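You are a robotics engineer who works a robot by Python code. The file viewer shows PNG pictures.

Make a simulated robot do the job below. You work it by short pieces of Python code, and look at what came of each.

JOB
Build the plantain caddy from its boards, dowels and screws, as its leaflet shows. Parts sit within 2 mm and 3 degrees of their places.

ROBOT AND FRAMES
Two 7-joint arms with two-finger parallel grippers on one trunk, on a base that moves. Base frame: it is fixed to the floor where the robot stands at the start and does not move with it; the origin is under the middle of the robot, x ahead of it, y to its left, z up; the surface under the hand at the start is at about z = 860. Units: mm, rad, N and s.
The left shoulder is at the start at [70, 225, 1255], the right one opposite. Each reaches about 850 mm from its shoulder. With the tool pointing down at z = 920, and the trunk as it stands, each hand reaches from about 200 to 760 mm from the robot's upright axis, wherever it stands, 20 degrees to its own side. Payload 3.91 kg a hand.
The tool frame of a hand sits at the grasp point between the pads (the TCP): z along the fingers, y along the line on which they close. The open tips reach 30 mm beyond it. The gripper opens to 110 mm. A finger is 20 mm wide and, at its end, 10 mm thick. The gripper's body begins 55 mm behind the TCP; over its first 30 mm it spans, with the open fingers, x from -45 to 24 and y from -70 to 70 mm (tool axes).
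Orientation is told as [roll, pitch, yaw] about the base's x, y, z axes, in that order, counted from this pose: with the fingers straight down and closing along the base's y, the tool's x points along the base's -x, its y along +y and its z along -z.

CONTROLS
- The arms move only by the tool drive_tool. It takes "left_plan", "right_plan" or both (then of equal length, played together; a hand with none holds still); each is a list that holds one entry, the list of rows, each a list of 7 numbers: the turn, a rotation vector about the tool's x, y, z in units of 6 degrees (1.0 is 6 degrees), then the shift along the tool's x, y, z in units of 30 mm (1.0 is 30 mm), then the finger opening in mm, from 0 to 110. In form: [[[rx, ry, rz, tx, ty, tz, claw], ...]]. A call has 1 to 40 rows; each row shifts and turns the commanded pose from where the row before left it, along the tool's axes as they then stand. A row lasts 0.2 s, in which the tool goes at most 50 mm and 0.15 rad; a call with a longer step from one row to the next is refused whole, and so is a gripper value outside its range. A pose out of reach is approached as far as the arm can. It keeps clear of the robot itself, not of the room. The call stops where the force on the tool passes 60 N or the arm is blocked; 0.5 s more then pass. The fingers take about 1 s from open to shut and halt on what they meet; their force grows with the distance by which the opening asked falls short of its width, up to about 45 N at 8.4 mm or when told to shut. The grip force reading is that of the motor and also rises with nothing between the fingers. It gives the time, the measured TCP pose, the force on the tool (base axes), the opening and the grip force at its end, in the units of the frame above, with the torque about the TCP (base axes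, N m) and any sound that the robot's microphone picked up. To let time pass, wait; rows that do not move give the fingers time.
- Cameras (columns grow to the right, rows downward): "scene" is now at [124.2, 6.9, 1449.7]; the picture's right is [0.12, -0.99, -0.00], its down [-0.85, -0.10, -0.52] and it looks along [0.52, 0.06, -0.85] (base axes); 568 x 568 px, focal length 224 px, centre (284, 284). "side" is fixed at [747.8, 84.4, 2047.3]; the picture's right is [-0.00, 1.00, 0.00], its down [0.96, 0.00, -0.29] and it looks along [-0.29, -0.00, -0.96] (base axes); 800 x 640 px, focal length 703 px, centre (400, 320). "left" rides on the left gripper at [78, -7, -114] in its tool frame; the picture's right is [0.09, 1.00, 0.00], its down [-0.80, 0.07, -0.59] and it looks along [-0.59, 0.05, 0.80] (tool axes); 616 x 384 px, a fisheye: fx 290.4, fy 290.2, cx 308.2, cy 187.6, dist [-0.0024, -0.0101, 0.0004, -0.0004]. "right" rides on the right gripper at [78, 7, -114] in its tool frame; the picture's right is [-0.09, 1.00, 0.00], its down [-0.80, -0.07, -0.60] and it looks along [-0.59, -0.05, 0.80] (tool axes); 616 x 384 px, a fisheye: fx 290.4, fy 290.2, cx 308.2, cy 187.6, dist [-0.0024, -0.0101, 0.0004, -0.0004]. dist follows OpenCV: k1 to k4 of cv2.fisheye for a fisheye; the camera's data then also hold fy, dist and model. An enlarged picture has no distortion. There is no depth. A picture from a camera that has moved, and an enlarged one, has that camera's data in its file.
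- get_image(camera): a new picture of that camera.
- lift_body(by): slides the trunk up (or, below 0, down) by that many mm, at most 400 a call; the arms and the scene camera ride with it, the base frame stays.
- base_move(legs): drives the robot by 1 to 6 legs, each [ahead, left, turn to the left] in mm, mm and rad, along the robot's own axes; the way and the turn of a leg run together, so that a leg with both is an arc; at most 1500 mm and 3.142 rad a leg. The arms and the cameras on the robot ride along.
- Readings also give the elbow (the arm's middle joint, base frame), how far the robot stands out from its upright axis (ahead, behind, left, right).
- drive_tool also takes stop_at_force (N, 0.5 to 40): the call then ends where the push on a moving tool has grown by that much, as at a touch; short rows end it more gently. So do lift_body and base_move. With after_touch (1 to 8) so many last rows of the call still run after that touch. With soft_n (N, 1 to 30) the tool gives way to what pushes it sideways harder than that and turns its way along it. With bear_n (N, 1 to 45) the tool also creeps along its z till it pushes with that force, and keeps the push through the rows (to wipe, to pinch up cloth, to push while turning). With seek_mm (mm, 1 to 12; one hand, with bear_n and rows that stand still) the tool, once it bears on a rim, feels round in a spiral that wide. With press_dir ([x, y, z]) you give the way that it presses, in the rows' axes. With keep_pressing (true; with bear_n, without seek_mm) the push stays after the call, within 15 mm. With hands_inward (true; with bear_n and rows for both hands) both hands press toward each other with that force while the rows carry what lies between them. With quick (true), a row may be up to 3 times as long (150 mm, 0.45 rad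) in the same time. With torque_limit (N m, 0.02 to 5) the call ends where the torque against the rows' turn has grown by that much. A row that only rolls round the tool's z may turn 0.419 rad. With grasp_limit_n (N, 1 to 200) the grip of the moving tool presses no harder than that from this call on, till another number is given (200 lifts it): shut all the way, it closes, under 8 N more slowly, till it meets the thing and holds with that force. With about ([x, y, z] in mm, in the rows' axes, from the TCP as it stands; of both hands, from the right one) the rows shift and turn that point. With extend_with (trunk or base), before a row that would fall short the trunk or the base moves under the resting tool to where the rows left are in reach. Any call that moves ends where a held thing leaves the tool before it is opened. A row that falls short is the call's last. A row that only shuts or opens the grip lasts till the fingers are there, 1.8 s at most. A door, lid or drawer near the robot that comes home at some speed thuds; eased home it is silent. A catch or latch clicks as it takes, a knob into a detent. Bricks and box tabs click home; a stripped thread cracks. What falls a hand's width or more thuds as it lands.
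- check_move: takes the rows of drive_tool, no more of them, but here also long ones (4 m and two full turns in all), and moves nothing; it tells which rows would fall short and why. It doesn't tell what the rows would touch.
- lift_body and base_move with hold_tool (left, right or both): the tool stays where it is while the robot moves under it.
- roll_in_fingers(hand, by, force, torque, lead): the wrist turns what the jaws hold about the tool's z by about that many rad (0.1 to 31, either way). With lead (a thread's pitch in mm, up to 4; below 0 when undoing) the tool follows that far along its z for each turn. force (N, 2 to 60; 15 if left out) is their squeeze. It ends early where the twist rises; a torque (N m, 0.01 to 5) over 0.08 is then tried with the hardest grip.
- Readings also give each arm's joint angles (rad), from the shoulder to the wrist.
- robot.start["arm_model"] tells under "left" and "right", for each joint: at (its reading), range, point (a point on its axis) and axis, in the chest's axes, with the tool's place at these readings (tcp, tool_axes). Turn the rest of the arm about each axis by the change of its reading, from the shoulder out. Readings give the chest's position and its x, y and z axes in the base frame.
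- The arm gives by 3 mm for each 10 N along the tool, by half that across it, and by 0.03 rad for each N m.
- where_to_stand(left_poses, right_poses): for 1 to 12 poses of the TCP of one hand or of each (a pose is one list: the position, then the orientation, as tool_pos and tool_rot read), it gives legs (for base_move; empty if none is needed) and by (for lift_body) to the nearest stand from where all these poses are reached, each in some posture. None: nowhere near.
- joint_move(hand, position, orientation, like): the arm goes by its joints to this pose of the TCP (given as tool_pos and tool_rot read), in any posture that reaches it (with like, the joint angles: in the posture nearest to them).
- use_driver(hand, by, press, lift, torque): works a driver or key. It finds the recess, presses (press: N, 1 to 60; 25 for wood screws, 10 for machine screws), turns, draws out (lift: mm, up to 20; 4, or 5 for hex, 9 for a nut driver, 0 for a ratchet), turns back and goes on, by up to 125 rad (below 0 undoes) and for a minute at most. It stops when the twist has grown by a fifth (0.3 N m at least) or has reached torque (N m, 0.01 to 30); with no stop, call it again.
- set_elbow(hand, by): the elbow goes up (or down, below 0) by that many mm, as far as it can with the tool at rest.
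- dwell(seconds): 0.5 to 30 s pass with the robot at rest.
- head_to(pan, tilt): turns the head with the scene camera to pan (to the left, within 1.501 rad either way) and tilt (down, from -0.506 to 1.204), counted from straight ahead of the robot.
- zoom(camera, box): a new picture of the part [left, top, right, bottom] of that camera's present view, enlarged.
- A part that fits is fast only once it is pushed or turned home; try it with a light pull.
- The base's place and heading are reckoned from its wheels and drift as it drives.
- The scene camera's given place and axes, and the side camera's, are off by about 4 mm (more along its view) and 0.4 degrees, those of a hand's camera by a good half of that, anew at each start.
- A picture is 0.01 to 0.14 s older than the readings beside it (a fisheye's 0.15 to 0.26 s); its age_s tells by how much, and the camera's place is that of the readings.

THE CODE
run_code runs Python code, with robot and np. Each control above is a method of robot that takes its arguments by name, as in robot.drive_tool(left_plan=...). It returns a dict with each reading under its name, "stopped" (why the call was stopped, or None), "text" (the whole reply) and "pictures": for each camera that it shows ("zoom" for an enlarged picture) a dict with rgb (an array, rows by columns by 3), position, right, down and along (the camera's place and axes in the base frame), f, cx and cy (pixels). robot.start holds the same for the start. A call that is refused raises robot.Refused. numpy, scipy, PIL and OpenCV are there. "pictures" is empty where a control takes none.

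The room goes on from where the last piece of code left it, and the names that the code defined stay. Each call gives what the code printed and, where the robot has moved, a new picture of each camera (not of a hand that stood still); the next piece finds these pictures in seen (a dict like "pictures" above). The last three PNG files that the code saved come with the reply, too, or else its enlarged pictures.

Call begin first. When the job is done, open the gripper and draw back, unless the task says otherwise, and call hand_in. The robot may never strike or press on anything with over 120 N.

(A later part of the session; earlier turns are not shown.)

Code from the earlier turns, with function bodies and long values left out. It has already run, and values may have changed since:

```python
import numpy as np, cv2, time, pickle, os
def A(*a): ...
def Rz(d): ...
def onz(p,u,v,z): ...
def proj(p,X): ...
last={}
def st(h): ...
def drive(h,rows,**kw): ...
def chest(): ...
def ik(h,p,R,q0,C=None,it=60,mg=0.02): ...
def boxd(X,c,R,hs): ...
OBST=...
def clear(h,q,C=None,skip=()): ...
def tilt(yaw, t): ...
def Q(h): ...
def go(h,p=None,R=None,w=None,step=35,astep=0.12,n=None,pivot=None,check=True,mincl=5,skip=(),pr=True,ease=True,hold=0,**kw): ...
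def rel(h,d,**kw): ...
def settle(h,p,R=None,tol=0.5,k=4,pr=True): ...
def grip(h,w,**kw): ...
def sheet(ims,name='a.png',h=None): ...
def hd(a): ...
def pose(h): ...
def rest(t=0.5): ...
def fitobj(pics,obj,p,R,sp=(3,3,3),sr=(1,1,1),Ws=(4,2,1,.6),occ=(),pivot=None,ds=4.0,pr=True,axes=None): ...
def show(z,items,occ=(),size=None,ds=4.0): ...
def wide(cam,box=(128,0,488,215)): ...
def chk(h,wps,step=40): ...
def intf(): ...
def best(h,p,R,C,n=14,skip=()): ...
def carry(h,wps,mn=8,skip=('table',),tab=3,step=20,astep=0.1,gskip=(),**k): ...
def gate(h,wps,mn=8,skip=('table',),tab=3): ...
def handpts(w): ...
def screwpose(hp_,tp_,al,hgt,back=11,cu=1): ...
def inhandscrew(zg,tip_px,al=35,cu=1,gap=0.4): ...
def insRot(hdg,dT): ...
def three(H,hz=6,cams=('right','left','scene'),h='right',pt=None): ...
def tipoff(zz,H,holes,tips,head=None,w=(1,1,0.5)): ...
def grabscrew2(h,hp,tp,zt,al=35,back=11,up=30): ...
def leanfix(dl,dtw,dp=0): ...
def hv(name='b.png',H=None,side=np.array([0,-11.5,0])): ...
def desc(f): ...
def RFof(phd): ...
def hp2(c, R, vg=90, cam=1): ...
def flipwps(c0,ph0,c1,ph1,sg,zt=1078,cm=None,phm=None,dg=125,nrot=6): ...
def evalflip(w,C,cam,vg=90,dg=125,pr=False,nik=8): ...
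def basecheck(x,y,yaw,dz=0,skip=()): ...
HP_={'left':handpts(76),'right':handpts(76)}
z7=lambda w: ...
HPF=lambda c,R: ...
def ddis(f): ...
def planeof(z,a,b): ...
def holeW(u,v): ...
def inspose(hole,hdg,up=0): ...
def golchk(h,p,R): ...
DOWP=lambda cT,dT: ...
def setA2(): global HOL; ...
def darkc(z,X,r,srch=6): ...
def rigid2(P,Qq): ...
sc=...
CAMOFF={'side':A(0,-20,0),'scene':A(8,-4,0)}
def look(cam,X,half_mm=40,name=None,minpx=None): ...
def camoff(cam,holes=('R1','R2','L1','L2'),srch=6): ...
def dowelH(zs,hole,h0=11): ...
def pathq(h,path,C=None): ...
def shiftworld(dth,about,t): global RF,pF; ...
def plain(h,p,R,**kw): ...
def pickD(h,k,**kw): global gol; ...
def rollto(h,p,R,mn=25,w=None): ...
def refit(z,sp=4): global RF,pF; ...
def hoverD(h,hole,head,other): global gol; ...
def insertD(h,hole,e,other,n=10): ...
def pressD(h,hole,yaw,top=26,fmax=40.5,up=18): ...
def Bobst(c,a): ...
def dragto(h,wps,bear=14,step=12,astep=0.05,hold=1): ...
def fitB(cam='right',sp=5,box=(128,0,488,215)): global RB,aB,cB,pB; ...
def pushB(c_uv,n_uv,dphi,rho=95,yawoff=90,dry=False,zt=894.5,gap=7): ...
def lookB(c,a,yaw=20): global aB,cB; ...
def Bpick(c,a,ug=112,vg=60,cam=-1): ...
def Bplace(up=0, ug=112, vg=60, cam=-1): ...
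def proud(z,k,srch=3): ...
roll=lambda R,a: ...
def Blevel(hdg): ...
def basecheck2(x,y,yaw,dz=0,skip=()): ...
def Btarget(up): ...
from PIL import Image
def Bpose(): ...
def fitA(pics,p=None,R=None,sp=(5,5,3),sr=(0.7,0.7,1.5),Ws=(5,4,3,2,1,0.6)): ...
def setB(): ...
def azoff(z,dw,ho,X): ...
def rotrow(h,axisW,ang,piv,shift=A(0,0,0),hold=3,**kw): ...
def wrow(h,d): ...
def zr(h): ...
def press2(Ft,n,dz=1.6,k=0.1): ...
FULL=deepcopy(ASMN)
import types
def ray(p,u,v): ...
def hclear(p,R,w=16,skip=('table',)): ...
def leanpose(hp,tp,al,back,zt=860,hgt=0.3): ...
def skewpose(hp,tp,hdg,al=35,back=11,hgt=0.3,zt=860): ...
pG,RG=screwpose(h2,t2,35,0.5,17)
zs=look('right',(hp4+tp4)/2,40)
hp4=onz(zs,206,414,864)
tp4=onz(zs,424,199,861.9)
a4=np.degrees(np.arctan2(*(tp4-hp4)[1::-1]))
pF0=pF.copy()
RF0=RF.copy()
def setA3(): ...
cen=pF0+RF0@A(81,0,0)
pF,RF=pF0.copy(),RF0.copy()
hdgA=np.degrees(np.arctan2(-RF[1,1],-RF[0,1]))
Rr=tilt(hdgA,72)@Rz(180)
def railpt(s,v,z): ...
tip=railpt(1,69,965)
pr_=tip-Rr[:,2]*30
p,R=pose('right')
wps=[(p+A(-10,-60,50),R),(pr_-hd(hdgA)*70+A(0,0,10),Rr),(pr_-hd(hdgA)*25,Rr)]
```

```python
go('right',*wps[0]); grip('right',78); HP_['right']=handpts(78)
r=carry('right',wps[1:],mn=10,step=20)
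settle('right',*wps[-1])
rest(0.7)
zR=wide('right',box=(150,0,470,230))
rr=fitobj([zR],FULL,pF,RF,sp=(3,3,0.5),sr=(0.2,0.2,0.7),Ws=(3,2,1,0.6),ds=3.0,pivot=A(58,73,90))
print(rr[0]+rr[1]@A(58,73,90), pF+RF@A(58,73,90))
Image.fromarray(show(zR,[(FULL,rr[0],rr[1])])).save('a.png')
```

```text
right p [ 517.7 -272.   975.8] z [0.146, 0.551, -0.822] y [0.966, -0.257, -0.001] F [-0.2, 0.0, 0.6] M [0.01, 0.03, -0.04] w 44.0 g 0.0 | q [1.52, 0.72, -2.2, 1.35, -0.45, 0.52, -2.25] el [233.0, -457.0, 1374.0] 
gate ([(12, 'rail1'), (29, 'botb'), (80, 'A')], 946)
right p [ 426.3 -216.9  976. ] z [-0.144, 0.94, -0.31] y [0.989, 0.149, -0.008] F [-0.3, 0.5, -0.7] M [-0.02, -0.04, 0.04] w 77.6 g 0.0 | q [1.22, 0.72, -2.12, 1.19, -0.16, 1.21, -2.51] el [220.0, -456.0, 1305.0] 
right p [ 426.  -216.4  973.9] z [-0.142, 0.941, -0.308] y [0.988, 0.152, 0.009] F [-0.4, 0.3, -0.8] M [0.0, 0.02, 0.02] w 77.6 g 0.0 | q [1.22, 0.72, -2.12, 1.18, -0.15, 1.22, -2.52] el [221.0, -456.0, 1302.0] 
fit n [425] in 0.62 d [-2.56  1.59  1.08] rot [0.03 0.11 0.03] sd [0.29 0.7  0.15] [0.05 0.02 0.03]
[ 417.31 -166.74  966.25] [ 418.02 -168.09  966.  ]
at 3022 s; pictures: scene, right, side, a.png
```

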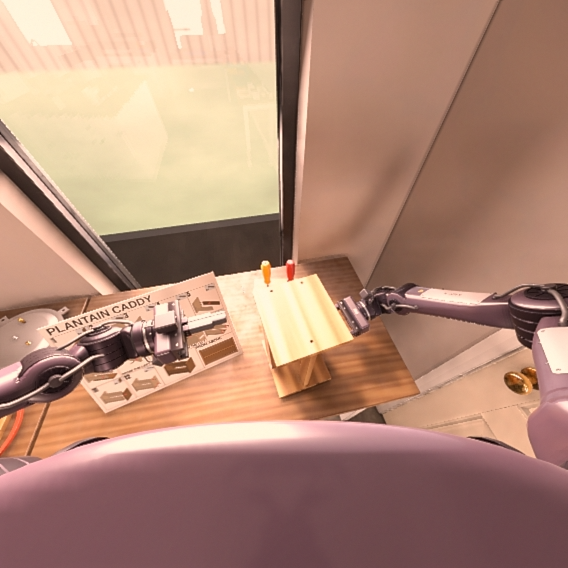

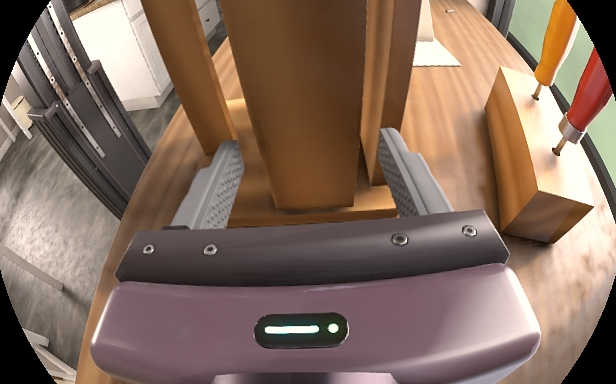

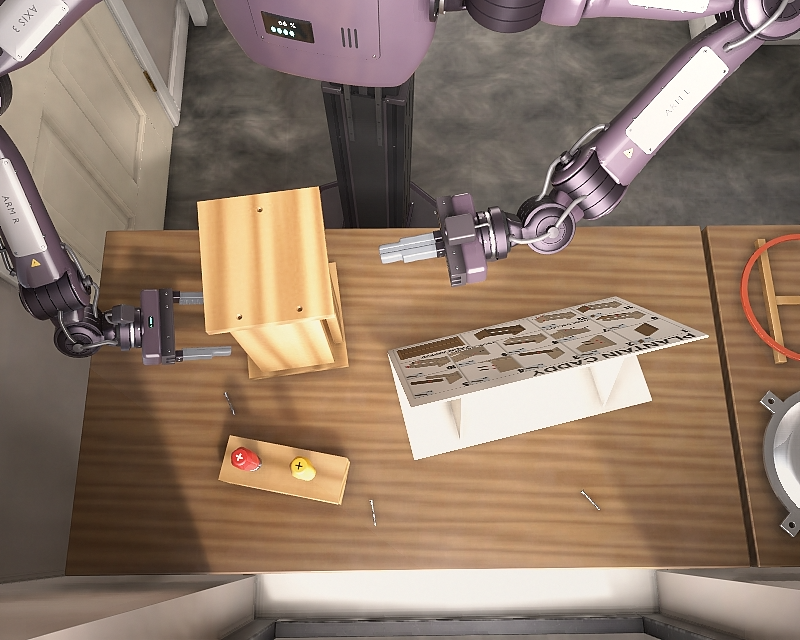

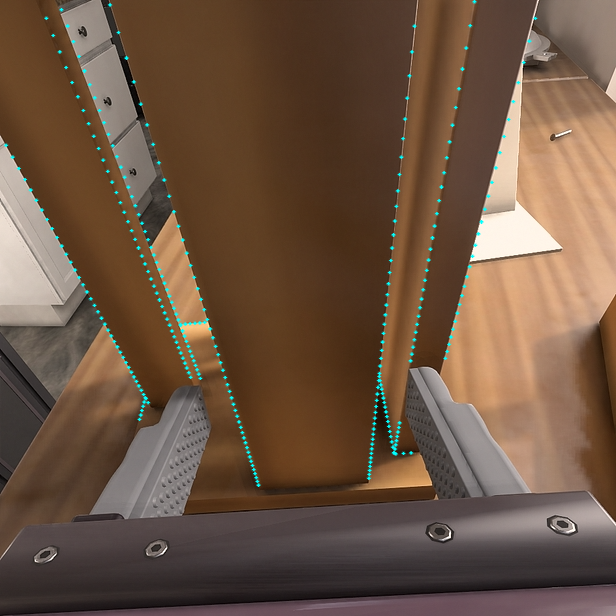

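```python
pg=pr_+A(-0.7,1.0,0)
r=go('right',pg,Rr,step=5,check=False,stop_at_force=4,hold=2)
print(r['stopped'])
grip('right',0); rest(0.6); st('right')
p0,R0=pose('right')
if not r['stopped'] and 60<last['right_gripper_width']<66:
    for i in range(4):
        r=rel('right',A(-15,34,0)/4,n=4,hold=1,check=False)
        if r['stopped'] or np.linalg.norm(last['right_force'])>16: break
    rest(0.6); st('right')
    print(pose('right')[0]-p0)
```

```text
right p [ 421.2 -192.4  972.7] z [-0.148, 0.941, -0.303] y [0.988, 0.155, -0.002] F [0.1, -0.4, 0.1] M [0.0, 0.01, 0.02] w 77.6 g 0.0 | q [1.21, 0.71, -2.1, 1.23, -0.15, 1.15, -2.5] el [220.0, -453.0, 1299.0] 
None
right p [ 421.4 -192.1  972.9] z [-0.142, 0.942, -0.303] y [0.989, 0.148, -0.003] F [0.0, 0.3, -0.9] M [0.02, -0.05, 0.0] w 63.6 g 44.9 | q [1.21, 0.71, -2.1, 1.23, -0.15, 1.15, -2.49] el [223.0, -451.0, 1300.0] 
right p [ 421.4 -192.2  972.6] z [0.883, 0.468, 0.045] y [0.188, -0.263, -0.946] F [2.7, 1.0, 20.2] M [0.1, 0.28, -0.18] w 63.9 g 44.8 | q [1.2, 0.71, -2.09, 1.21, -0.14, 1.17, -2.49] el [218.0, -451.0, 1295.0] 
right p [ 421.4 -192.2  972.6] z [0.883, 0.468, 0.046] y [0.188, -0.262, -0.947] F [3.1, 0.8, 20.2] M [0.1, 0.27, -0.14] w 63.3 g 44.8 | q [1.2, 0.71, -2.09, 1.21, -0.14, 1.17, -2.49] el [220.0, -451.0, 1298.0] 
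[ 0.  -0.1 -0.3]
at 3028 s; pictures: scene, right, side
```

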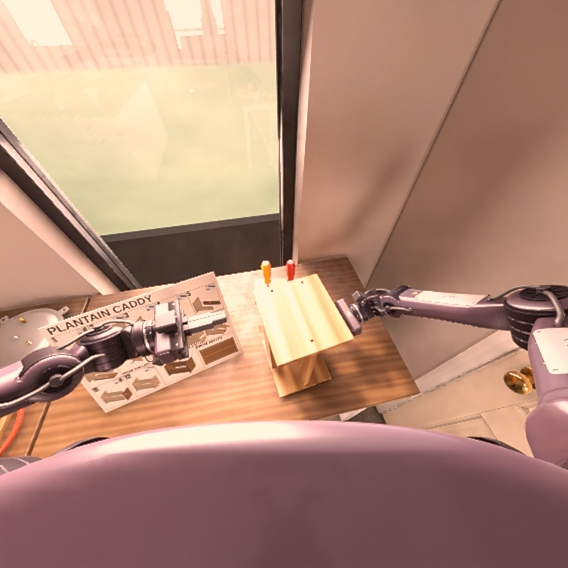

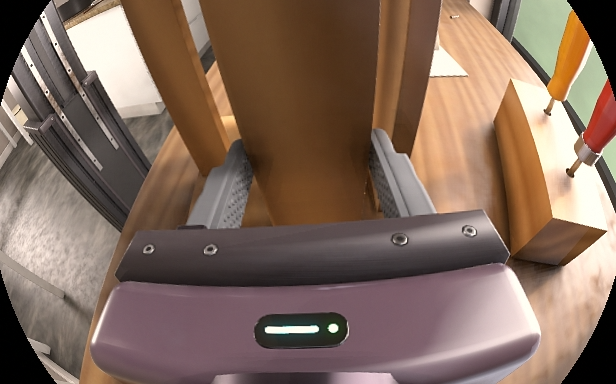

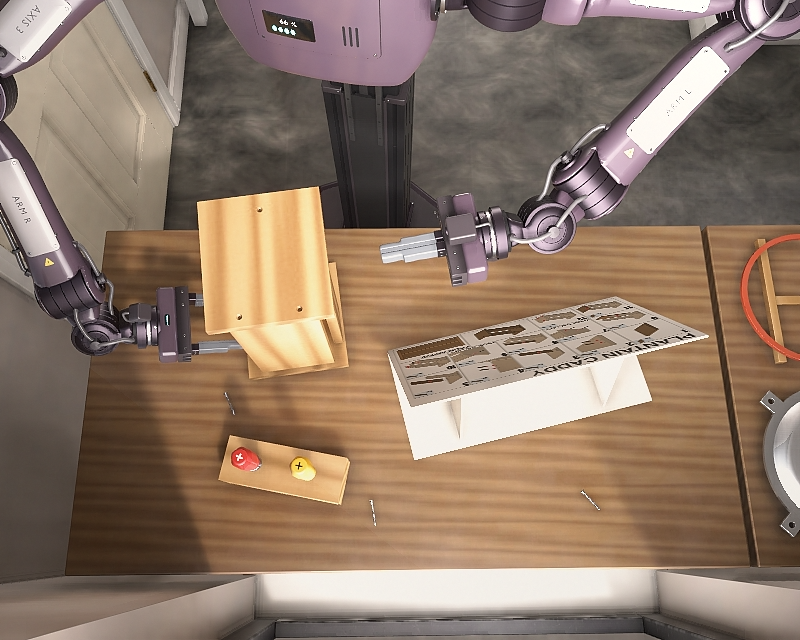

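```python
import dis
Rbad=pose('right')[1].copy()
R0=np.diag([-1.,1.,-1.])
st('right')
def gl(code):
    s={i.argval for i in dis.get_instructions(code) if i.opname=='LOAD_GLOBAL'}
    for k in code.co_consts:
        if isinstance(k,types.CodeType): s|=gl(k)
    return s
GL={}
for n,f in list(globals().items()):
    if isinstance(f,types.FunctionType) and f.__globals__ is globals():
        for nm in gl(f.__code__):
            GL.setdefault(nm,[]).append(n)
data={k:v for k,v in GL.items() if k in globals() and not callable(globals()[k]) and not isinstance(globals()[k],types.ModuleType)}
print({k:v[:4] for k,v in data.items()})
t=Rbad.T@(A(-15,34,0)/4); print(pose('right')[1]@t)
r=drive('right',[[0,0,0]+list(-t/30/3)+[0]]*3+[zr('right')]*3)
st('right')
```

```text
right p [ 421.4 -192.2  972.6] z [-0.143, 0.946, -0.292] y [0.989, 0.149, -0.001] F [3.1, 0.8, 20.2] M [0.1, 0.27, -0.14] w 63.3 g 44.8 | q [1.2, 0.71, -2.09, 1.21, -0.14, 1.17, -2.49] el [220.0, -451.0, 1298.0] 
{'robot': ['zoom', 'drive', 'snap', 'jm'], 'R0': ['rpy2R', 'R2rpy', 'down', 'tilt'], 'CAMOFF': ['look', 'camoff'], 'last': ['upd', 'pose', 'st', 'chest'], 'FUSED': ['pose', 'fix'], 'claw': ['drive', 'go', 'touch', 'drag'], 'AM': ['fk'], '_AMf': ['fkfast', 'ik', 'margin', 'iks'], 'OBST': ['clear', 'setrails', 'clear2', 'setframe'], 'SIDE': ['campic'], 'MOUNT': ['campic', 'fix', 'collect', 'ba'], 'CAL': ['applycal'], 'TRUE': ['applycal', 'intool', 'viewpose'], 'NOM': ['applycal'], 'DATA': ['collect', 'collectL'], 'PAT': ['findboard', 'endboard'], 'ZA': ['collectL', 'Aframe'], 'HA': ['collectL'], 'DOW': ['finddowel', 'aligncheck', 'pick_dowel'], 'ZT': ['finddowel', 'pickpose', 'pick_flat', 'lay_flat'], 'CORNER': ['pickpose'], 'RAIL': ['railerr'], 'inh': ['railerr'], 'RA': ['railerr', 'setrails', 'railoff',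 'remeasure'], 'pA': ['railerr', 'setrails', 'railoff', 'remeasure'], 'HELD': ['fullsph', 'sethand', 'setdrv'], 'SEEDS': ['bestq'], 'Z': ['flippath', 'fliplist', 'setframe', 'flatR'], 'FR': ['railoff', 'setframe', 'setobst', 'erect'], 'c0': ['railoff'], 'FS': ['tworows', 'two'], 'RF': ['setframe', 'fitframe', 'fitboth', 'lcheck'], 'pF': ['setframe', 'fitframe', 'fitboth', 'lcheck'], 'U': ['setframe', 'bp', 'fitframe', 'lcheck'], 'HP_': ['heldclear', 'gate', 'plan2', 'sethand'], 'O': ['bp', 'upd_frame', 'hpose', 'hrel'], 'TOP': ['bp', 'fitboth', 'lcheck', 'badj'], 'ph': ['bp'], 'V': ['bp', 'lcheck', 'rect', 'findcsk'], 'H3': ['hv', 'remeasure'], 'pS': ['erect'], 'pT': ['erect'], 'RS': ['erect'], 'RT': ['erect'], 'BOT': ['fitboth', 'lcheck', 'lrel'], 'INH': ['fitboth', 'lcheck', 'lrel'], 'BS': ['bmove'], 'sc': ['tipoff'], 'UVZ': ['headh'], 'H1': ['h1pic'], 'HTR': ['sethand', 'hpose', 'hrel', 'hadj'], 'HTc': ['sethand', 'hpose', 'hrel', 'hadj'], 'HAND': ['mkobj', 'remeasure'], 'Aonly': ['remeasure'], 'FRB': ['remeasure'], 'ASMK': ['evalflip', 'setA2'], 'ASMP': ['evalflip'], 'cT0': ['inspose'], 'dT0': ['inspose'], 'ASMB': ['setA2'], 'HOL': ['camoff', 'proud'], 'DW': ['pickD'], 'ASMH': ['refit'], 'dT': ['hoverD', 'insertD'], 'cT': ['hoverD', 'insertD'], 'aB': ['fitB', 'pushB'], 'pB': ['fitB'], 'EB': ['fitB'], 'cB': ['fitB', 'pushB', 'lookB'], 'RB': ['fitB'], 'BTR': ['Btarget', 'Bpose'], 'BTp': ['Btarget', 'Bpose'], 'ASMN': ['fitA']}
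[-2.62 -2.35 -8.6 ]
right p [ 421.3 -192.2  972.6] z [-0.143, 0.945, -0.294] y [0.989, 0.149, -0.001] F [2.1, 1.8, 0.0] M [0.35, -0.06, -0.02] w 63.3 g 44.7 | q [1.2, 0.72, -2.1, 1.23, -0.14, 1.16, -2.49] el [219.0, -456.0, 1300.0]
at 3029 s; pictures: scene, side
```

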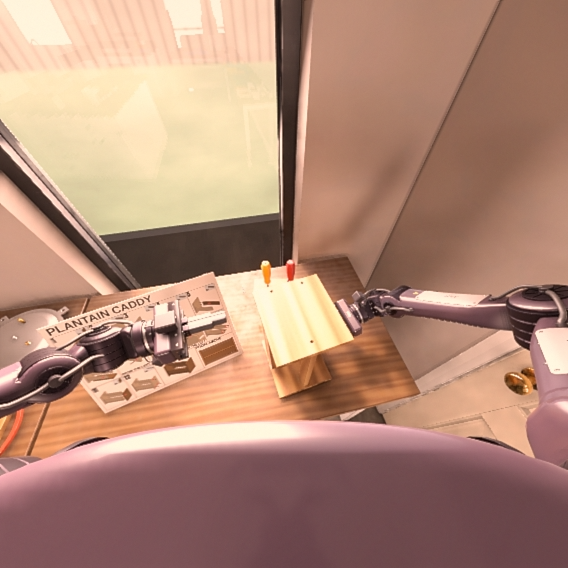

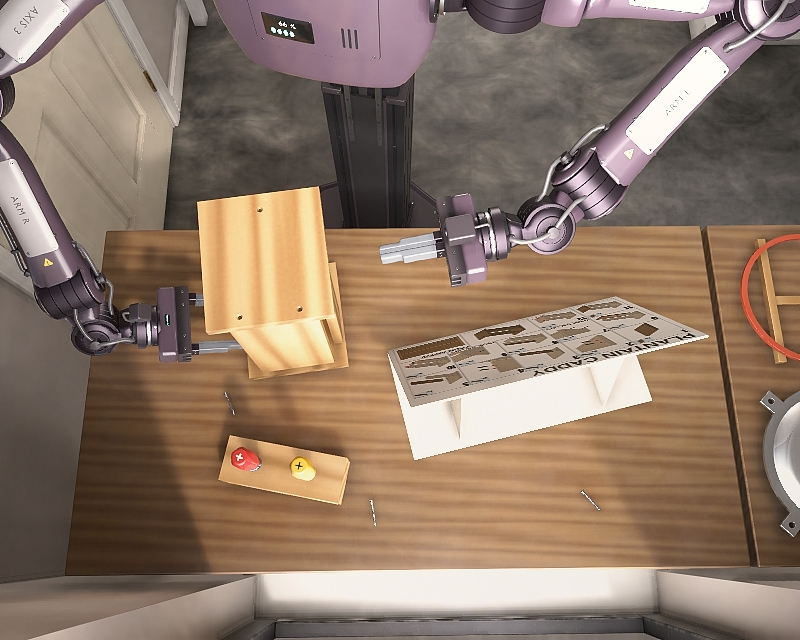

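```python
ps,Rs=pose('right')
for i in range(4):
    r=rel('right',A(-15,34,0)/4,n=4,hold=1,check=False)
    if r['stopped'] or np.linalg.norm(last['right_force'])>16: break
rest(0.6); st('right')
print(pose('right')[0]-ps)
```

```text
right p [ 418.3 -186.2  973.1] z [-0.137, 0.944, -0.299] y [0.99, 0.143, -0.001] F [1.1, -4.8, -1.1] M [0.36, -0.06, -0.25] w 63.7 g 44.7 | q [1.2, 0.72, -2.09, 1.26, -0.14, 1.13, -2.49] el [218.0, -454.0, 1302.0] 
right p [ 415.1 -179.8  973.8] z [-0.136, 0.944, -0.301] y [0.99, 0.142, -0.002] F [2.8, -4.2, 0.5] M [0.36, -0.03, -0.28] w 63.7 g 45.4 | q [1.2, 0.73, -2.09, 1.28, -0.14, 1.1, -2.49] el [218.0, -454.0, 1302.0] 
right p [ 410.9 -169.3  973.6] z [-0.134, 0.944, -0.303] y [0.99, 0.14, -0.002] F [2.0, -5.6, -0.1] M [-0.02, 0.01, 0.01] w 63.7 g 45.0 | q [1.2, 0.73, -2.09, 1.31, -0.14, 1.07, -2.48] el [219.0, -455.0, 1299.0] 
right p [ 407.6 -160.8  974.2] z [-0.134, 0.944, -0.303] y [0.99, 0.14, -0.002] F [3.4, -4.9, 0.1] M [0.18, -0.08, -0.38] w 63.7 g 44.8 | q [1.2, 0.72, -2.09, 1.34, -0.14, 1.05, -2.48] el [214.0, -454.0, 1301.0] 
right p [ 407.6 -160.8  974.3] z [-0.134, 0.944, -0.303] y [0.99, 0.14, -0.002] F [1.5, -6.3, -0.1] M [0.24, 0.01, -0.13] w 63.7 g 45.3 | q [1.2, 0.73, -2.09, 1.34, -0.14, 1.05, -2.48] el [214.0, -454.0, 1301.0] 
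[-13.7  31.4   1.7]
at 3035 s; pictures: scene, right, side
```

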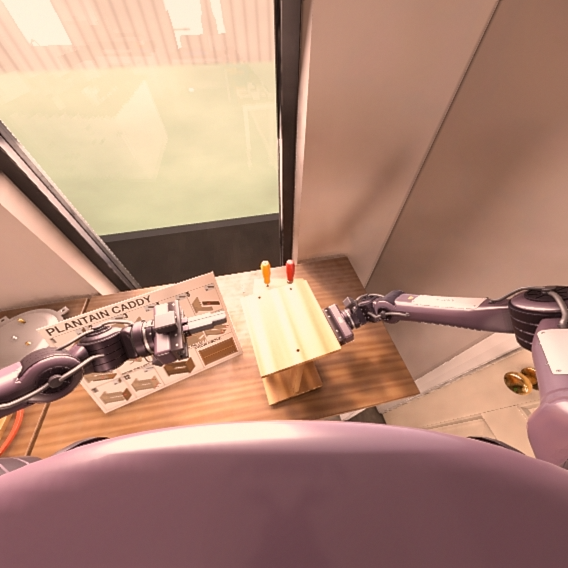

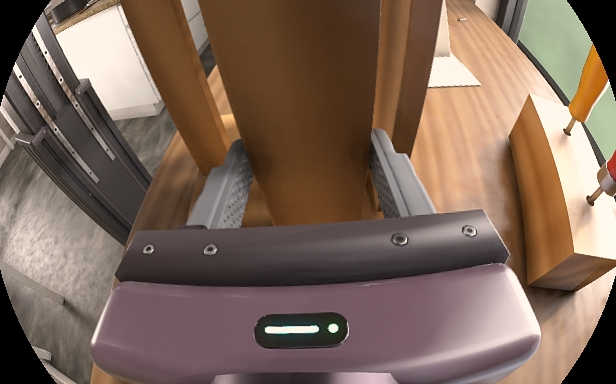

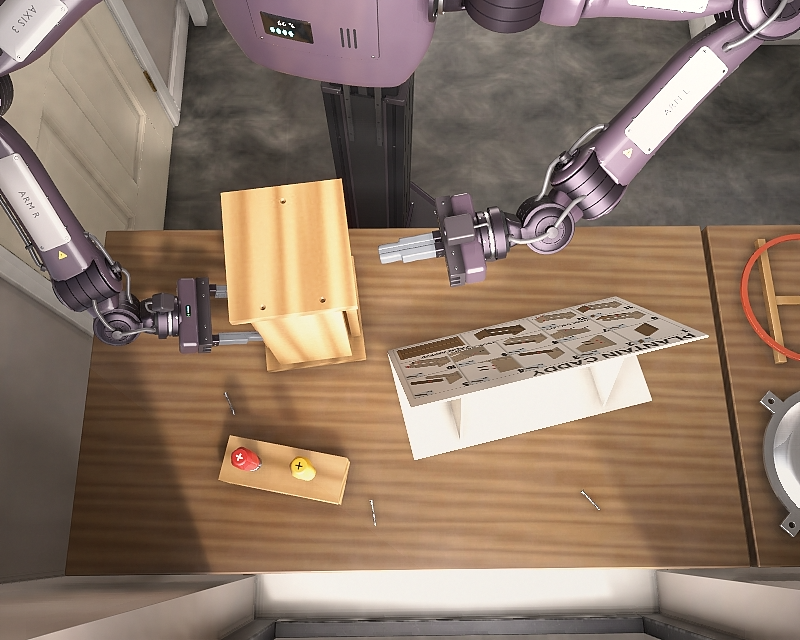

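```python
rel('right',A(0.3,-1.0,0),n=1,hold=2,check=False,pr=False)
grip('right',78); rest(0.5)
pF=pF+A(-14.4,32.2,0); RF=Rz(-0.4)@RF; setA3()
p,R=pose('right')
r=go('right',p-hd(hdgA)*75+A(0,0,10),R,step=10,check=False,stop_at_force=4)
rest(0.7)
zR=wide('right',box=(150,0,470,230)); zL=wide('left',box=(130,0,450,160))
rr=fitobj([zR,zL],FULL,pF,RF,sp=(3,3,0.5),sr=(0.2,0.2,0.7),Ws=(4,3,2,1,0.6),ds=3.0,pivot=A(58,0,150))
def useA(rr):
    global pF,RF
    yaw=np.degrees(np.arctan2(rr[1][1,0],rr[1][0,0])); X=rr[0]+rr[1]@A(58,0,270)
    RF=Rz(yaw); pF=X-RF@A(58,0,270); dz=pF[2]-876; pF[2]=876; setA3(); print('pF',pF,yaw,'dz',round(dz,1))
useA(rr)
sheet([show(zR,[(FULL,rr[0],rr[1])]),show(zL,[(FULL,rr[0],rr[1])])],'a.png')
for sk in (0,4,8):
    h2,t2=skewpose(hp4,tp4,a4+sk); p,R=screwpose(h2,t2,35,0.5)
    q,ok=ik('right',p,R,Q('right'))[:2]
    print(sk,hclear(p,R),ok,np.round(q,2),clear('right',q))
```

```text
right p [ 418.8 -233.4  985.1] z [-0.144, 0.942, -0.302] y [0.989, 0.151, -0.002] F [-0.4, -0.3, 0.2] M [-0.01, 0.01, 0.02] w 77.7 g 0.1 | q [1.26, 0.77, -2.15, 1.22, -0.15, 1.24, -2.51] el [212.0, -464.0, 1313.0] 
fit n [636, 509] in 0.51 d [ 1.45 -0.33 -1.81] rot [ 0.01 -0.03  0.06] sd [0.16 0.41 0.06] [0.03 0.01 0.02]
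pF [450.98 -55.16 876.  ] -171.7411311944708 dz -1.6
0 [(26, 'rail1'), (35, 'botb'), (50, 'A')] True [ 1.02  0.7  -1.78  1.46 -0.3  -0.32 -1.73] (21, 'rail116')
4 [(29, 'rail1'), (37, 'botb'), (53, 'A')] True [ 1.04  0.7  -1.8   1.45 -0.3  -0.26 -1.77] (26, 'rail116')
8 [(32, 'rail1'), (40, 'botb'), (57, 'A')] True [ 1.06  0.7  -1.83  1.43 -0.31 -0.19 -1.81] (30, 'rail116')
at 3041 s; pictures: scene, right, side, a.png
```

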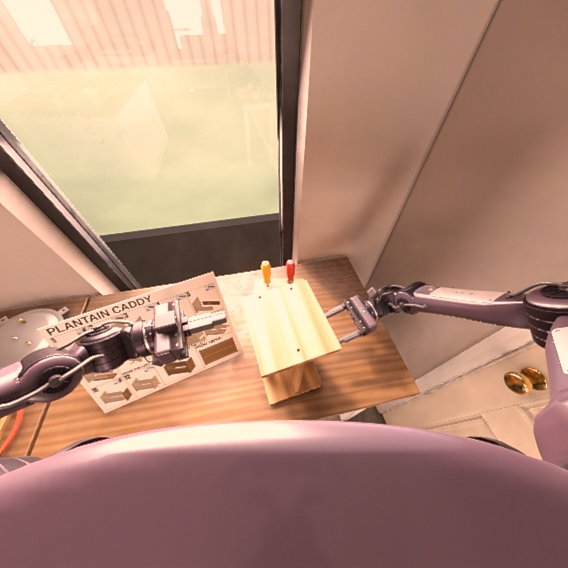

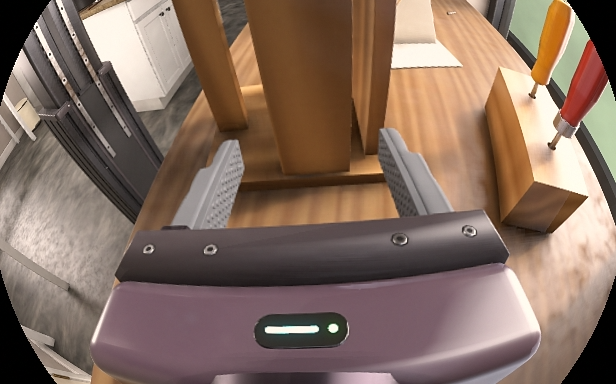

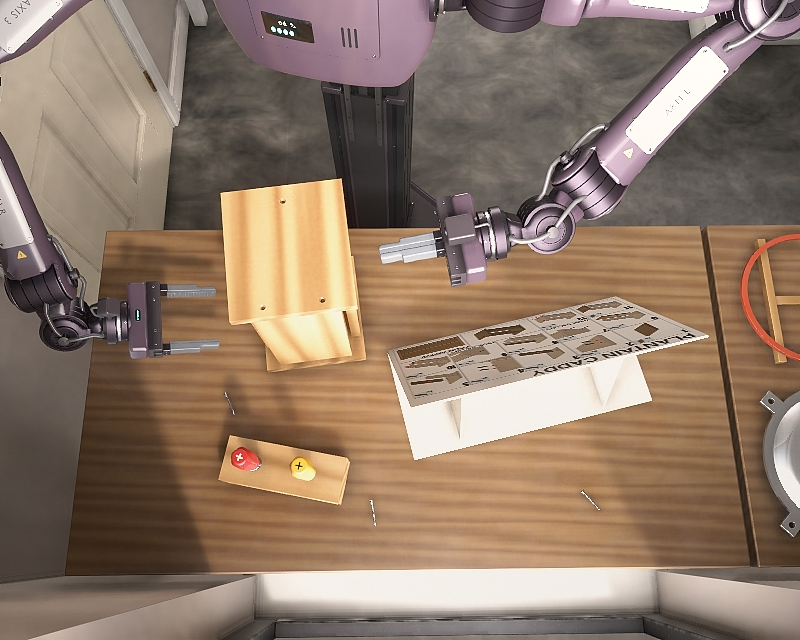

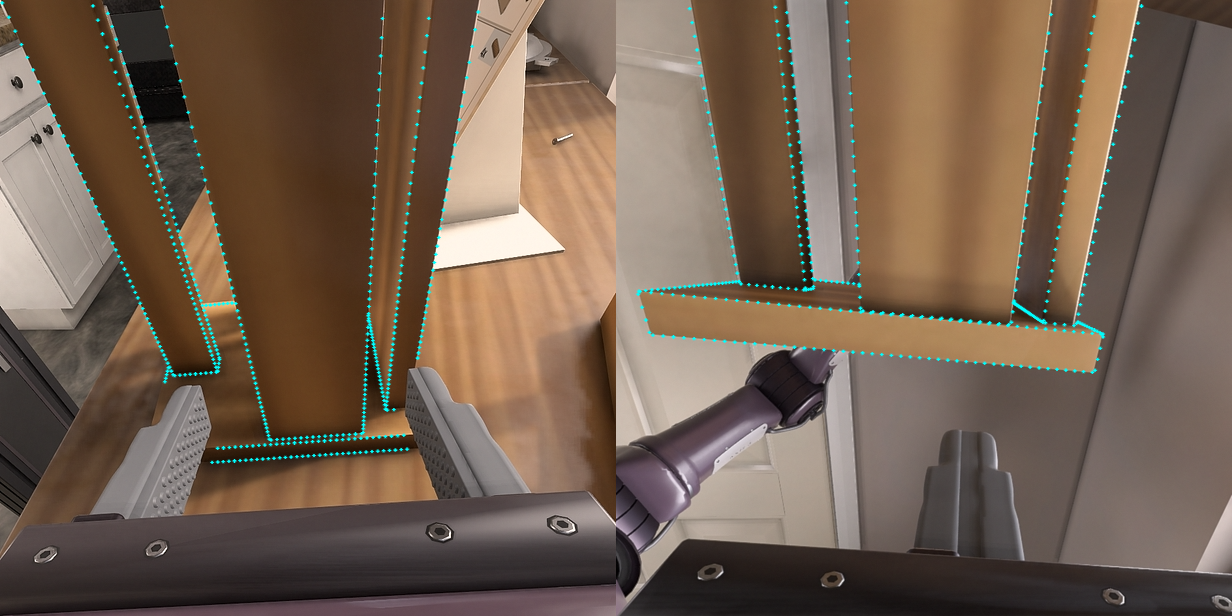

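```python
grip('right',16); HP_['right']=handpts(16)
pG,RG=screwpose(hp4,tp4,35,0.5)
p,R=pose('right')
wps=[(A(490,-250,975),tilt(60,45)@Rz(180)),(pG+A(0,-10,55),RG),(pG+A(0,0,25),RG)]
chk('right',wps)
r=carry('right',wps,mn=15,step=25)
rest(0.8)
zs=look('right',(hp4+tp4)/2,35)
Image.fromarray(zs['rgb']).save('a.png'); print(proj(zs,hp4),proj(zs,tp4))
```

```text
12 every row is in reach {'ok': True, 'cl': (21, 'rail116'), 'sc': 176, 'mg': 0.45}
gate ([(26, 'rail1'), (35, 'botb'), (64, 'rack')], 886)
right p [ 516.7 -210.4  914.9] z [0.517, 0.247, -0.82] y [0.429, -0.903, -0.002] F [-0.1, 0.5, 0.6] M [0.04, 0.0, 0.01] w 16.0 g 0.1 | q [1.16, 0.73, -1.91, 1.57, -0.3, -0.33, -1.62] el [215.0, -456.0, 1296.0] 
[327.36 490.27] [302.24 143.11]
at 3049 s; pictures: scene, right, side, a.png
```

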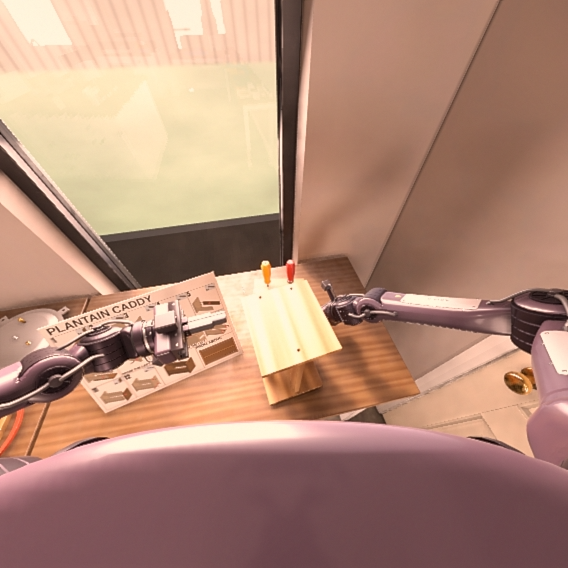

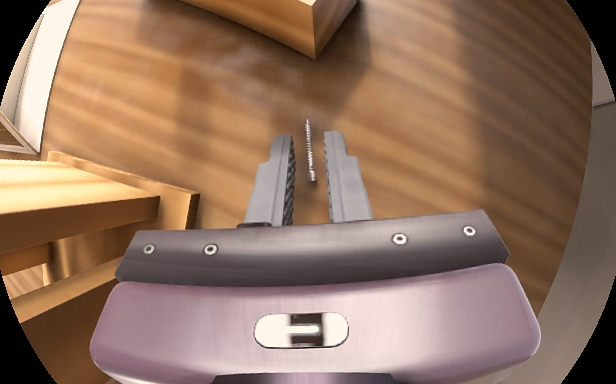

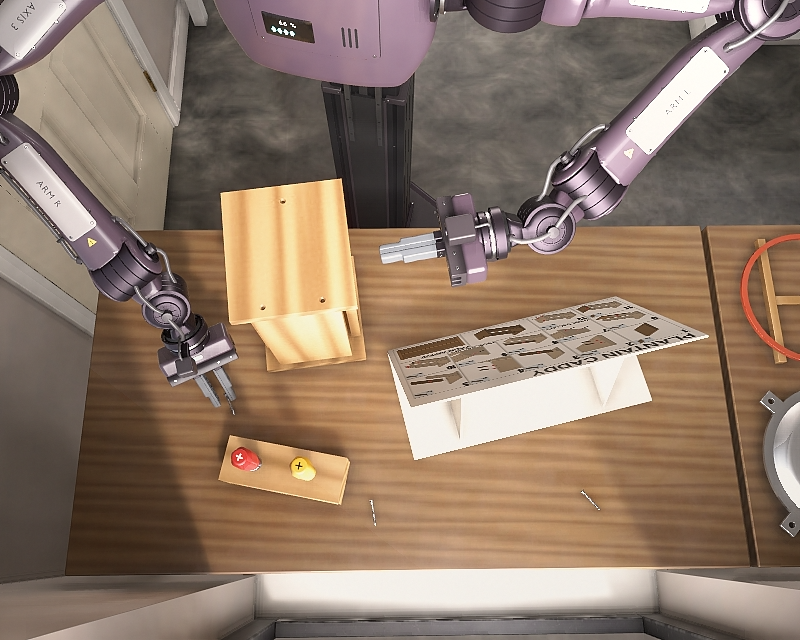

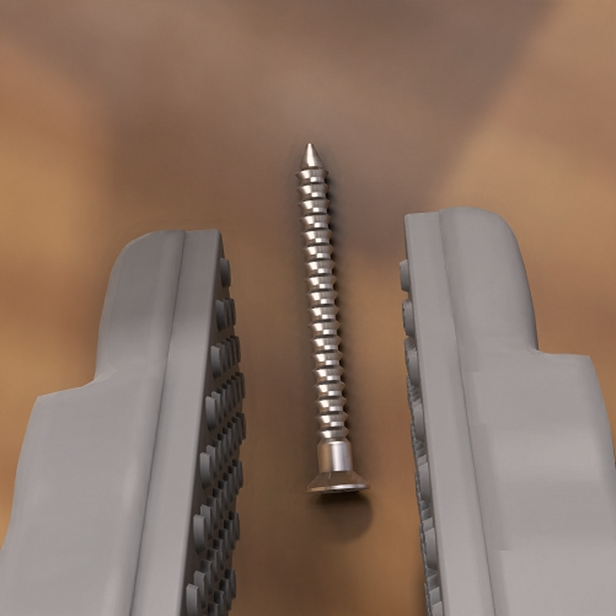

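```python
hp4=onz(zs,338,489,864); tp4=onz(zs,309,142,861.9); print(hp4,tp4,np.linalg.norm(tp4-hp4))
zg=grabscrew2('right',hp4,tp4,860)
st('right')
Image.fromarray(zg['rgb']).save('a.png')
```

```text
[ 515.37 -211.02  864.  ] [ 552.27 -192.82  861.9 ] 41.20180363348756
  >> stopped in row 11 (right hand): the force on the tool changed by as much as was asked; the commanded pose now lies on the row's line, as far along as the tool got
right p [ 518.9 -208.6  890.9] z [0.515, 0.253, -0.819] y [0.438, -0.899, -0.003] F [0.2, 0.8, 0.4] M [-0.01, -0.02, 0.02] w 16.0 g 0.1 | q [1.12, 0.68, -1.92, 1.48, -0.26, -0.3, -1.65] el [220.0, -443.0, 1281.0] 
right p [ 519.1 -208.1  891.2] z [0.51, 0.255, -0.821] y [0.443, -0.896, -0.002] F [-0.6, 0.1, 0.4] M [0.02, -0.01, -0.02] w 2.1 g 44.7 | q [1.12, 0.68, -1.92, 1.48, -0.26, -0.3, -1.65] el [220.0, -443.0, 1281.0] 
right p [ 516.9 -208.6  919. ] z [0.51, 0.255, -0.821] y [0.443, -0.896, -0.002] F [-0.3, -0.3, 0.2] M [0.01, -0.05, 0.01] w 2.3 g 44.6 | q [1.17, 0.73, -1.9, 1.57, -0.32, -0.32, -1.62] el [216.0, -455.0, 1296.0] 
right p [ 517.49 -209.08  919.99] z [0.51, 0.256, -0.821] y [0.444, -0.896, -0.004] F [-0.3, -0.3, 0.2] M [0.01, -0.05, 0.01] w 2.3 g 44.6 | q [1.17, 0.73, -1.9, 1.57, -0.32, -0.32, -1.62] el [216.0, -455.0, 1296.0]
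at 3057 s; pictures: scene, right, side, a.png
```

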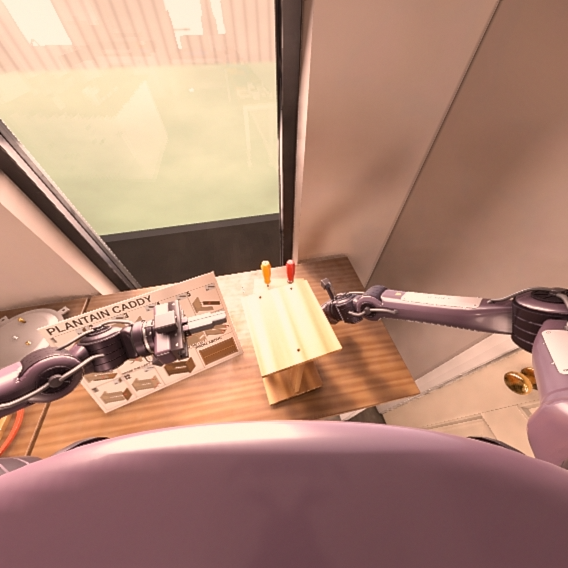

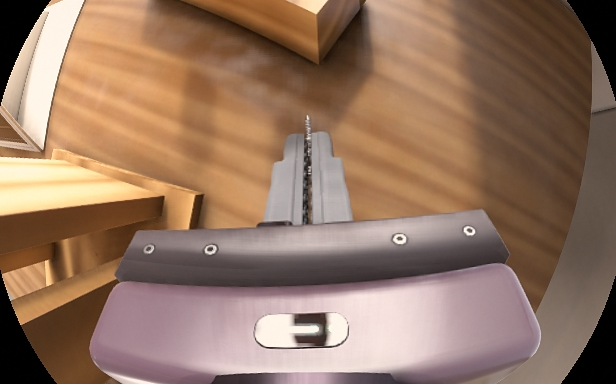

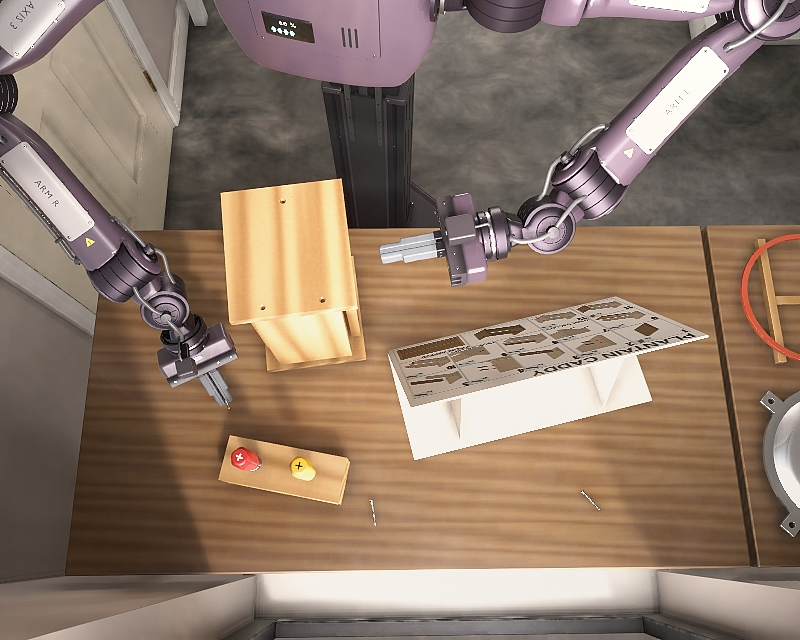

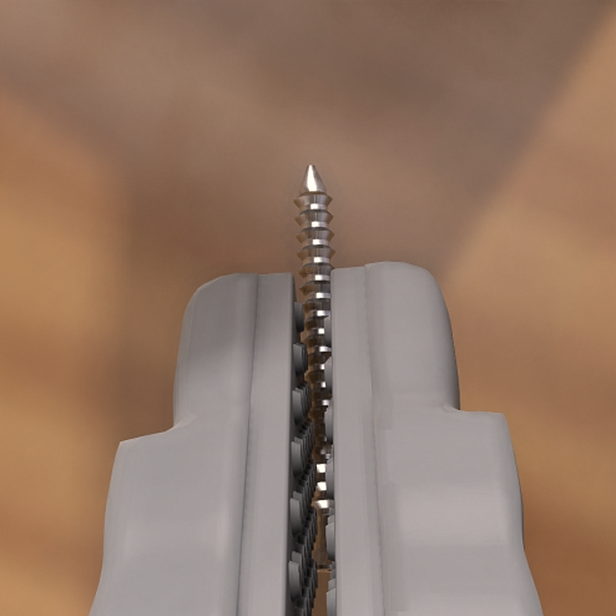

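```python
tT,dT=inhandscrew(zg,(310,165)); print(tT,dT)
def csk(u,v): return holeW(u,v)+A(0,0,16)
HB={'H1':csk(0,40),'H2':csk(0,-40),'H3':csk(152,0)}
HP_['right']=np.vstack([handpts(3),[tT-dT*s for s in np.arange(0,42,4)]])
def inspose2(Hh,up,hdg):
    Ri=insRot(hdg,dT); return Hh+A(0,0,up)-Ri@tT,Ri
for hdg in (85,95,105):
    p,R=inspose2(HB['H2'],-9.5,hdg)
    P_=p+handpts(3)@R.T
    print(hdg,p,R@dT,round(float(boxd(P_,*OBST['B']).min()),1),best('right',p,R,chest()))
print(ddis(tipoff)); print(ddis(three)); print(ddis(camoff)); print(ddis(look)); print(CAMOFF, sc)
```

```text
[14.47  0.23 45.3 ] [0.79 0.   0.62]
85 [ 443.13  -42.29 1191.79] [-0. -0. -1.] 3.4 (0.31, [1.01, 0.65, -0.98, 1.87, -1.16, 0.16, 0.97], (26, 'B18'), 159)
95 [ 447.8   -42.25 1191.79] [ 0. -0. -1.] 3.4 (0.36, [1.28, 0.66, -1.29, 1.76, -1.04, 0.42, 0.89], (29, 'B18'), 172)
105 [ 452.39  -41.39 1191.79] [ 0. -0. -1.] 3.4 (0.35, [1.46, 0.58, -1.51, 1.63, -1.0, 0.64, 0.77], (28, 'B18'), 178)
## tipoff (zz, H, holes, tips, head=None, w=(1, 1, 0.5))
  2 zip zz, holes C2 get_iter z h_ swap:3 build_lis:0 swap:2 get_iter for_iter:to L2 unpack_se:2 =>z, h_; anch z, H sc z build_lis:1 h_ list_exte:1 C6 C0 C3 list_appe:2 jump_back:to L1 end_for =>a; =>z; =>h_; np .array U V Z build_lis:3 C1 =>UVZ;
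  3 tri3 range len zz C1 C1 get_iter i swap:2 build_lis:0 swap:2 get_iter for_iter:to L5 =>i, tips; i [] to_bool pop_jump_:to L4 jump_back:to L3 a, i [] sc zz, i [] build_lis:1 tips, i [] list_exte:1 C6 C0 w, i [] build_tup:3 list_appe:2 jump_back:to L3 end_for swap:2 =>i; C1 unpack_se:2 =>X, res; print 'tip' UVZ, X H - @ res C3
  4 len zz C1 2 compare_o:bool(>) pop_jump_:to L8 tri3 range 2 C1 get_iter i swap:2 build_lis:0 swap:2 get_iter for_iter:to L7 =>i, a; i [] sc zz, i [] build_lis:1 tips, i [] list_exte:1 C6 C0 1 build_tup:3 list_appe:2 jump_back:to L6 end_for swap:2 =>i; C1 unpack_se:2 =>X2, res; print 'tip (first two)' UVZ, X2 H - @ res C3
  5 head to_bool pop_jump_:to L9 print 'head' UVZ onz a -1 [] build_lis:1 sc zz -1 [] build_lis:1 head list_exte:1 C6 C0 list_exte:1 X 2 [] 41 + list_appe:1 C6 C0 H - @ C2
  6 UVZ, X H - @ return_va
  None swap:2
  2 swap:3 =>h_; =>z; reraise:0
  None swap:2
  3 swap:2 =>i; reraise:0
  None swap:2
  4 swap:2 =>i; reraise:0
None
## three (H, hz=6, cams=('right', 'left', 'scene'), h='right', pt=None)
  7 cams get_iter c swap:2 build_lis:0 swap:2 get_iter for_iter:to L4 =>c, c; 'scene' compare_o:bool(!=) pop_jump_:to L2 lk c, H Z hz * + 18 14 36 ('right', 'left', 'scene') build_con:3 c [] C3 jump_forw:to L3 look c, H Z 15 * + 36 C3 list_appe:2 jump_back:to L1 end_for =>zz; =>c; zz return_va
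  None swap:2
  7 swap:2 =>c; reraise:0
None
## camoff (cam, holes=('R1', 'R2', 'L1', 'L2'), srch=6)
  11 range 2 C1 get_iter for_iter:to L4 =>it;
  12 look cam holeW 58 0 C2 110 C3 =>zt;
  13 np .array holes get_iter k swap:2 build_lis:0 swap:2 get_iter for_iter:to L3 =>k; darkc zt HOL k [] 4.0 srch C4 0 [] HOL k [] - list_appe:2 jump_back:to L2 end_for swap:2 =>k; C1 =>D; CAMOFF cam [] np .median D 0 C2 + CAMOFF cam store_sub jump_back:to L1
  11 end_for
  14 print cam CAMOFF cam [] np .round D None None build_sli:2 None 2 build_sli:2 build_tup:2 [] 1 C2 .tolist C0 C3 return_co:None
  None swap:2
  13 swap:2 =>k; reraise:0
None
## look (cam, X, half_mm=40, name=None, minpx=None)
  5 CAMOFF .get cam np .zeros 3 C1 C2 =>o;
  6 look0 cam np .array X float C2 o + half_mm, name minpx C5 =>z;
  7 z pop_jump_:to L1 cam CAMOFF contains_:0 pop_jump_:to L1
  8 dict z C1 =>z; np .array z 'position' [] C1 o - z 'position' store_sub
  9 z return_va
None
{'side': array([ -0.4 , -13.72,   0.  ]), 'scene': array([ 5.79, -5.96,  0.  ])} 0.9962638019891118
at 3057 s; pictures: none, as the robot has not moved
```

```python
p,R=pose('right')
pI,RI=inspose2(HB['H2'],6,95)
wps=[(p+A(-5,-30,60),R),(A(490,-290,1100),tilt(70,40)@Rz(180)),(A(470,-260,1230),RI@Rz(180))]
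chk('right',wps)
r=carry('right',wps,mn=15,step=30)
rollto('right',A(460,-230,1250),RI)
wps=[(pI+A(0,0,30),RI),(pI,RI)]
chk('right',wps); print(gate('right',wps,mn=3))
```

```text
12 every row is in reach {'ok': True, 'cl': (36, 'rail116'), 'sc': 184, 'mg': 0.42}
gate ([(29, 'rail1'), (38, 'botb'), (52, 'rack')], 895)
right p [ 470.8 -260.8 1229.4] z [-0.071, 0.788, -0.612] y [0.996, 0.091, 0.002] F [0.1, -0.8, -0.3] M [-0.02, 0.0, 0.01] w 2.3 g 44.9 | q [1.85, 0.96, -1.91, 1.55, -1.02, 1.0, -2.58] el [174.0, -498.0, 1438.0] 
[(True, 0.15, np.float64(-3.145594795231141), 4, (79, 'B'), {'ok': True, 'cl': (94, 'wallR5'), 'sc': 237, 'mg': 0.11}), (False, np.float64(0.020000000000000018), np.float64(-3.1375905119484453), -4, (79, 'B'), {'ok': False, 'cl': (96, 'wallR5'), 'sc': 191, 'mg': 0.02})]
right p [ 460.6 -229.  1249.7] z [-0.064, 0.783, -0.618] y [-0.997, -0.081, -0.001] F [-0.3, 0.5, 0.2] M [0.01, 0.01, -0.02] w 2.3 g 45.1 | q [1.58, 0.98, -1.44, 1.62, -1.25, 0.82, 0.58] el [177.0, -499.0, 1397.0] 
6 every row is in reach {'ok': True, 'cl': (41, 'B18'), 'sc': 173, 'mg': 0.28}
([(6, 'B'), (22, 'botb'), (42, 'rail-1')], 1168)
at 3069 s; pictures: scene, right, side
```

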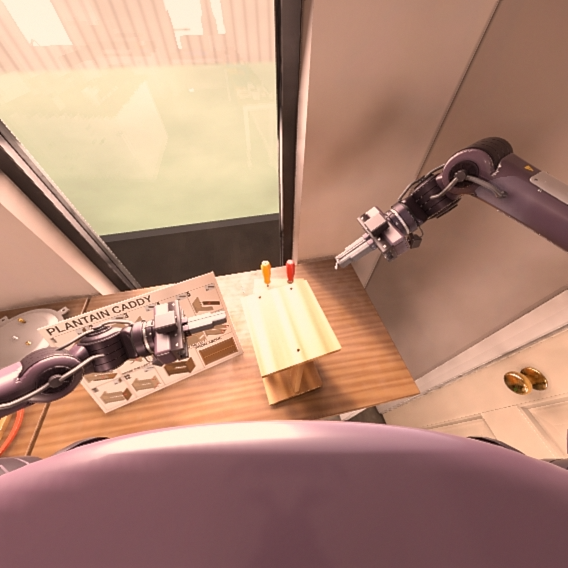

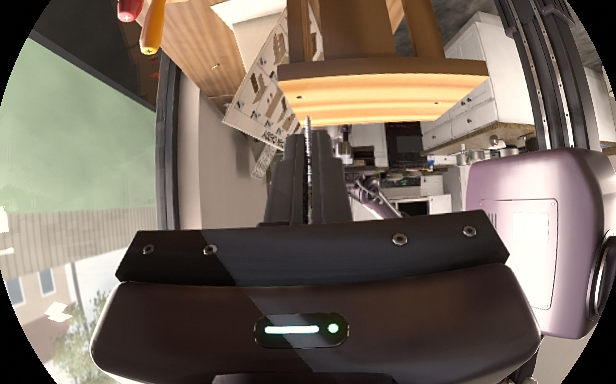

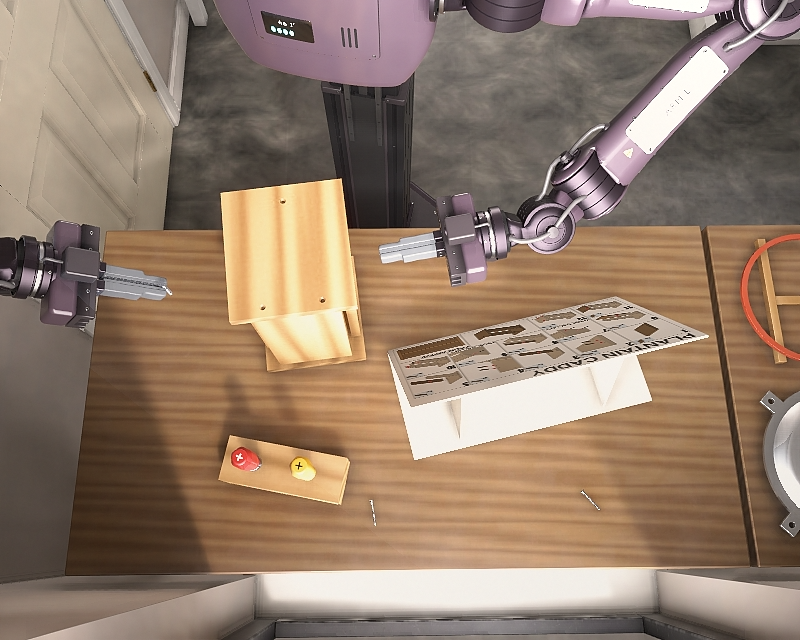

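```python
r=carry('right',wps[:1],mn=8,step=25)
go('right',pI,RI,step=8,hold=2,stop_at_force=3,check=False); settle('right',pI,RI,tol=0.5)
rest(0.8)
def sq(z,n=600):
    im=z['rgb']; h_,w_=im.shape[:2]; m=min(h_,w_); x0=(w_-m)//2; y0=(h_-m)//2
    s=n/m; z2=dict(z); z2['rgb']=cv2.resize(im[y0:y0+m,x0:x0+m],(n,n),interpolation=cv2.INTER_AREA if s<1 else cv2.INTER_CUBIC)
    z2['f']=z['f']*s; z2['cx']=(z['cx']-x0+0.5)*s-0.5; z2['cy']=(z['cy']-y0+0.5)*s-0.5
    return z2
def views(Hh,hz=8,cams=('right','scene','side'),half={'right':20,'left':20,'scene':36,'side':32}):
    zz=[sq(look(cm,Hh+A(0,0,hz),half[cm])) for cm in cams]
    sheet([z['rgb'] for z in zz],'a.png'); return zz
zz=views(HB['H2'])
p,R=pose('right'); print(p+R@tT-HB['H2'],R@dT)
for z in zz: print(proj(z,HB['H2']),proj(z,p+R@tT))
```

```text
gate ([(36, 'B'), (52, 'botb'), (62, 'rail1')], 1198)
right p [ 447.5  -43.3 1237.9] z [-0.067, 0.786, -0.615] y [-0.997, -0.083, 0.002] F [0.7, 0.3, 0.4] M [-0.01, 0.02, -0.01] w 2.3 g 45.2 | q [1.42, 0.69, -1.33, 1.82, -1.0, 0.48, 1.02] el [245.0, -449.0, 1368.0] 
right p [ 447.3  -40.7 1206.3] z [-0.074, 0.784, -0.616] y [-0.996, -0.092, 0.002] F [0.1, 0.5, 0.2] M [0.02, 0.02, -0.01] w 2.3 g 45.3 | q [1.37, 0.68, -1.37, 1.8, -0.97, 0.46, 0.96] el [243.0, -448.0, 1356.0] 
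right p [ 446.5  -42.  1206.9] z [-0.066, 0.78, -0.622] y [-0.996, -0.085, -0.001] F [0.1, -0.3, 0.6] M [-0.03, 0.01, 0.0] w 2.3 g 45.0 | q [1.37, 0.69, -1.36, 1.81, -0.97, 0.45, 0.96] el [243.0, -448.0, 1356.0] 
[-1.11  0.11  6.32] [ 0.   -0.01 -1.  ]
[306.29 195.94] [326.78 278.88]
[304.82 332.91] [301.28 313.53]
[308.37 323.97] [302.93 294.77]
at 3077 s; pictures: scene, right, side, a.png
```

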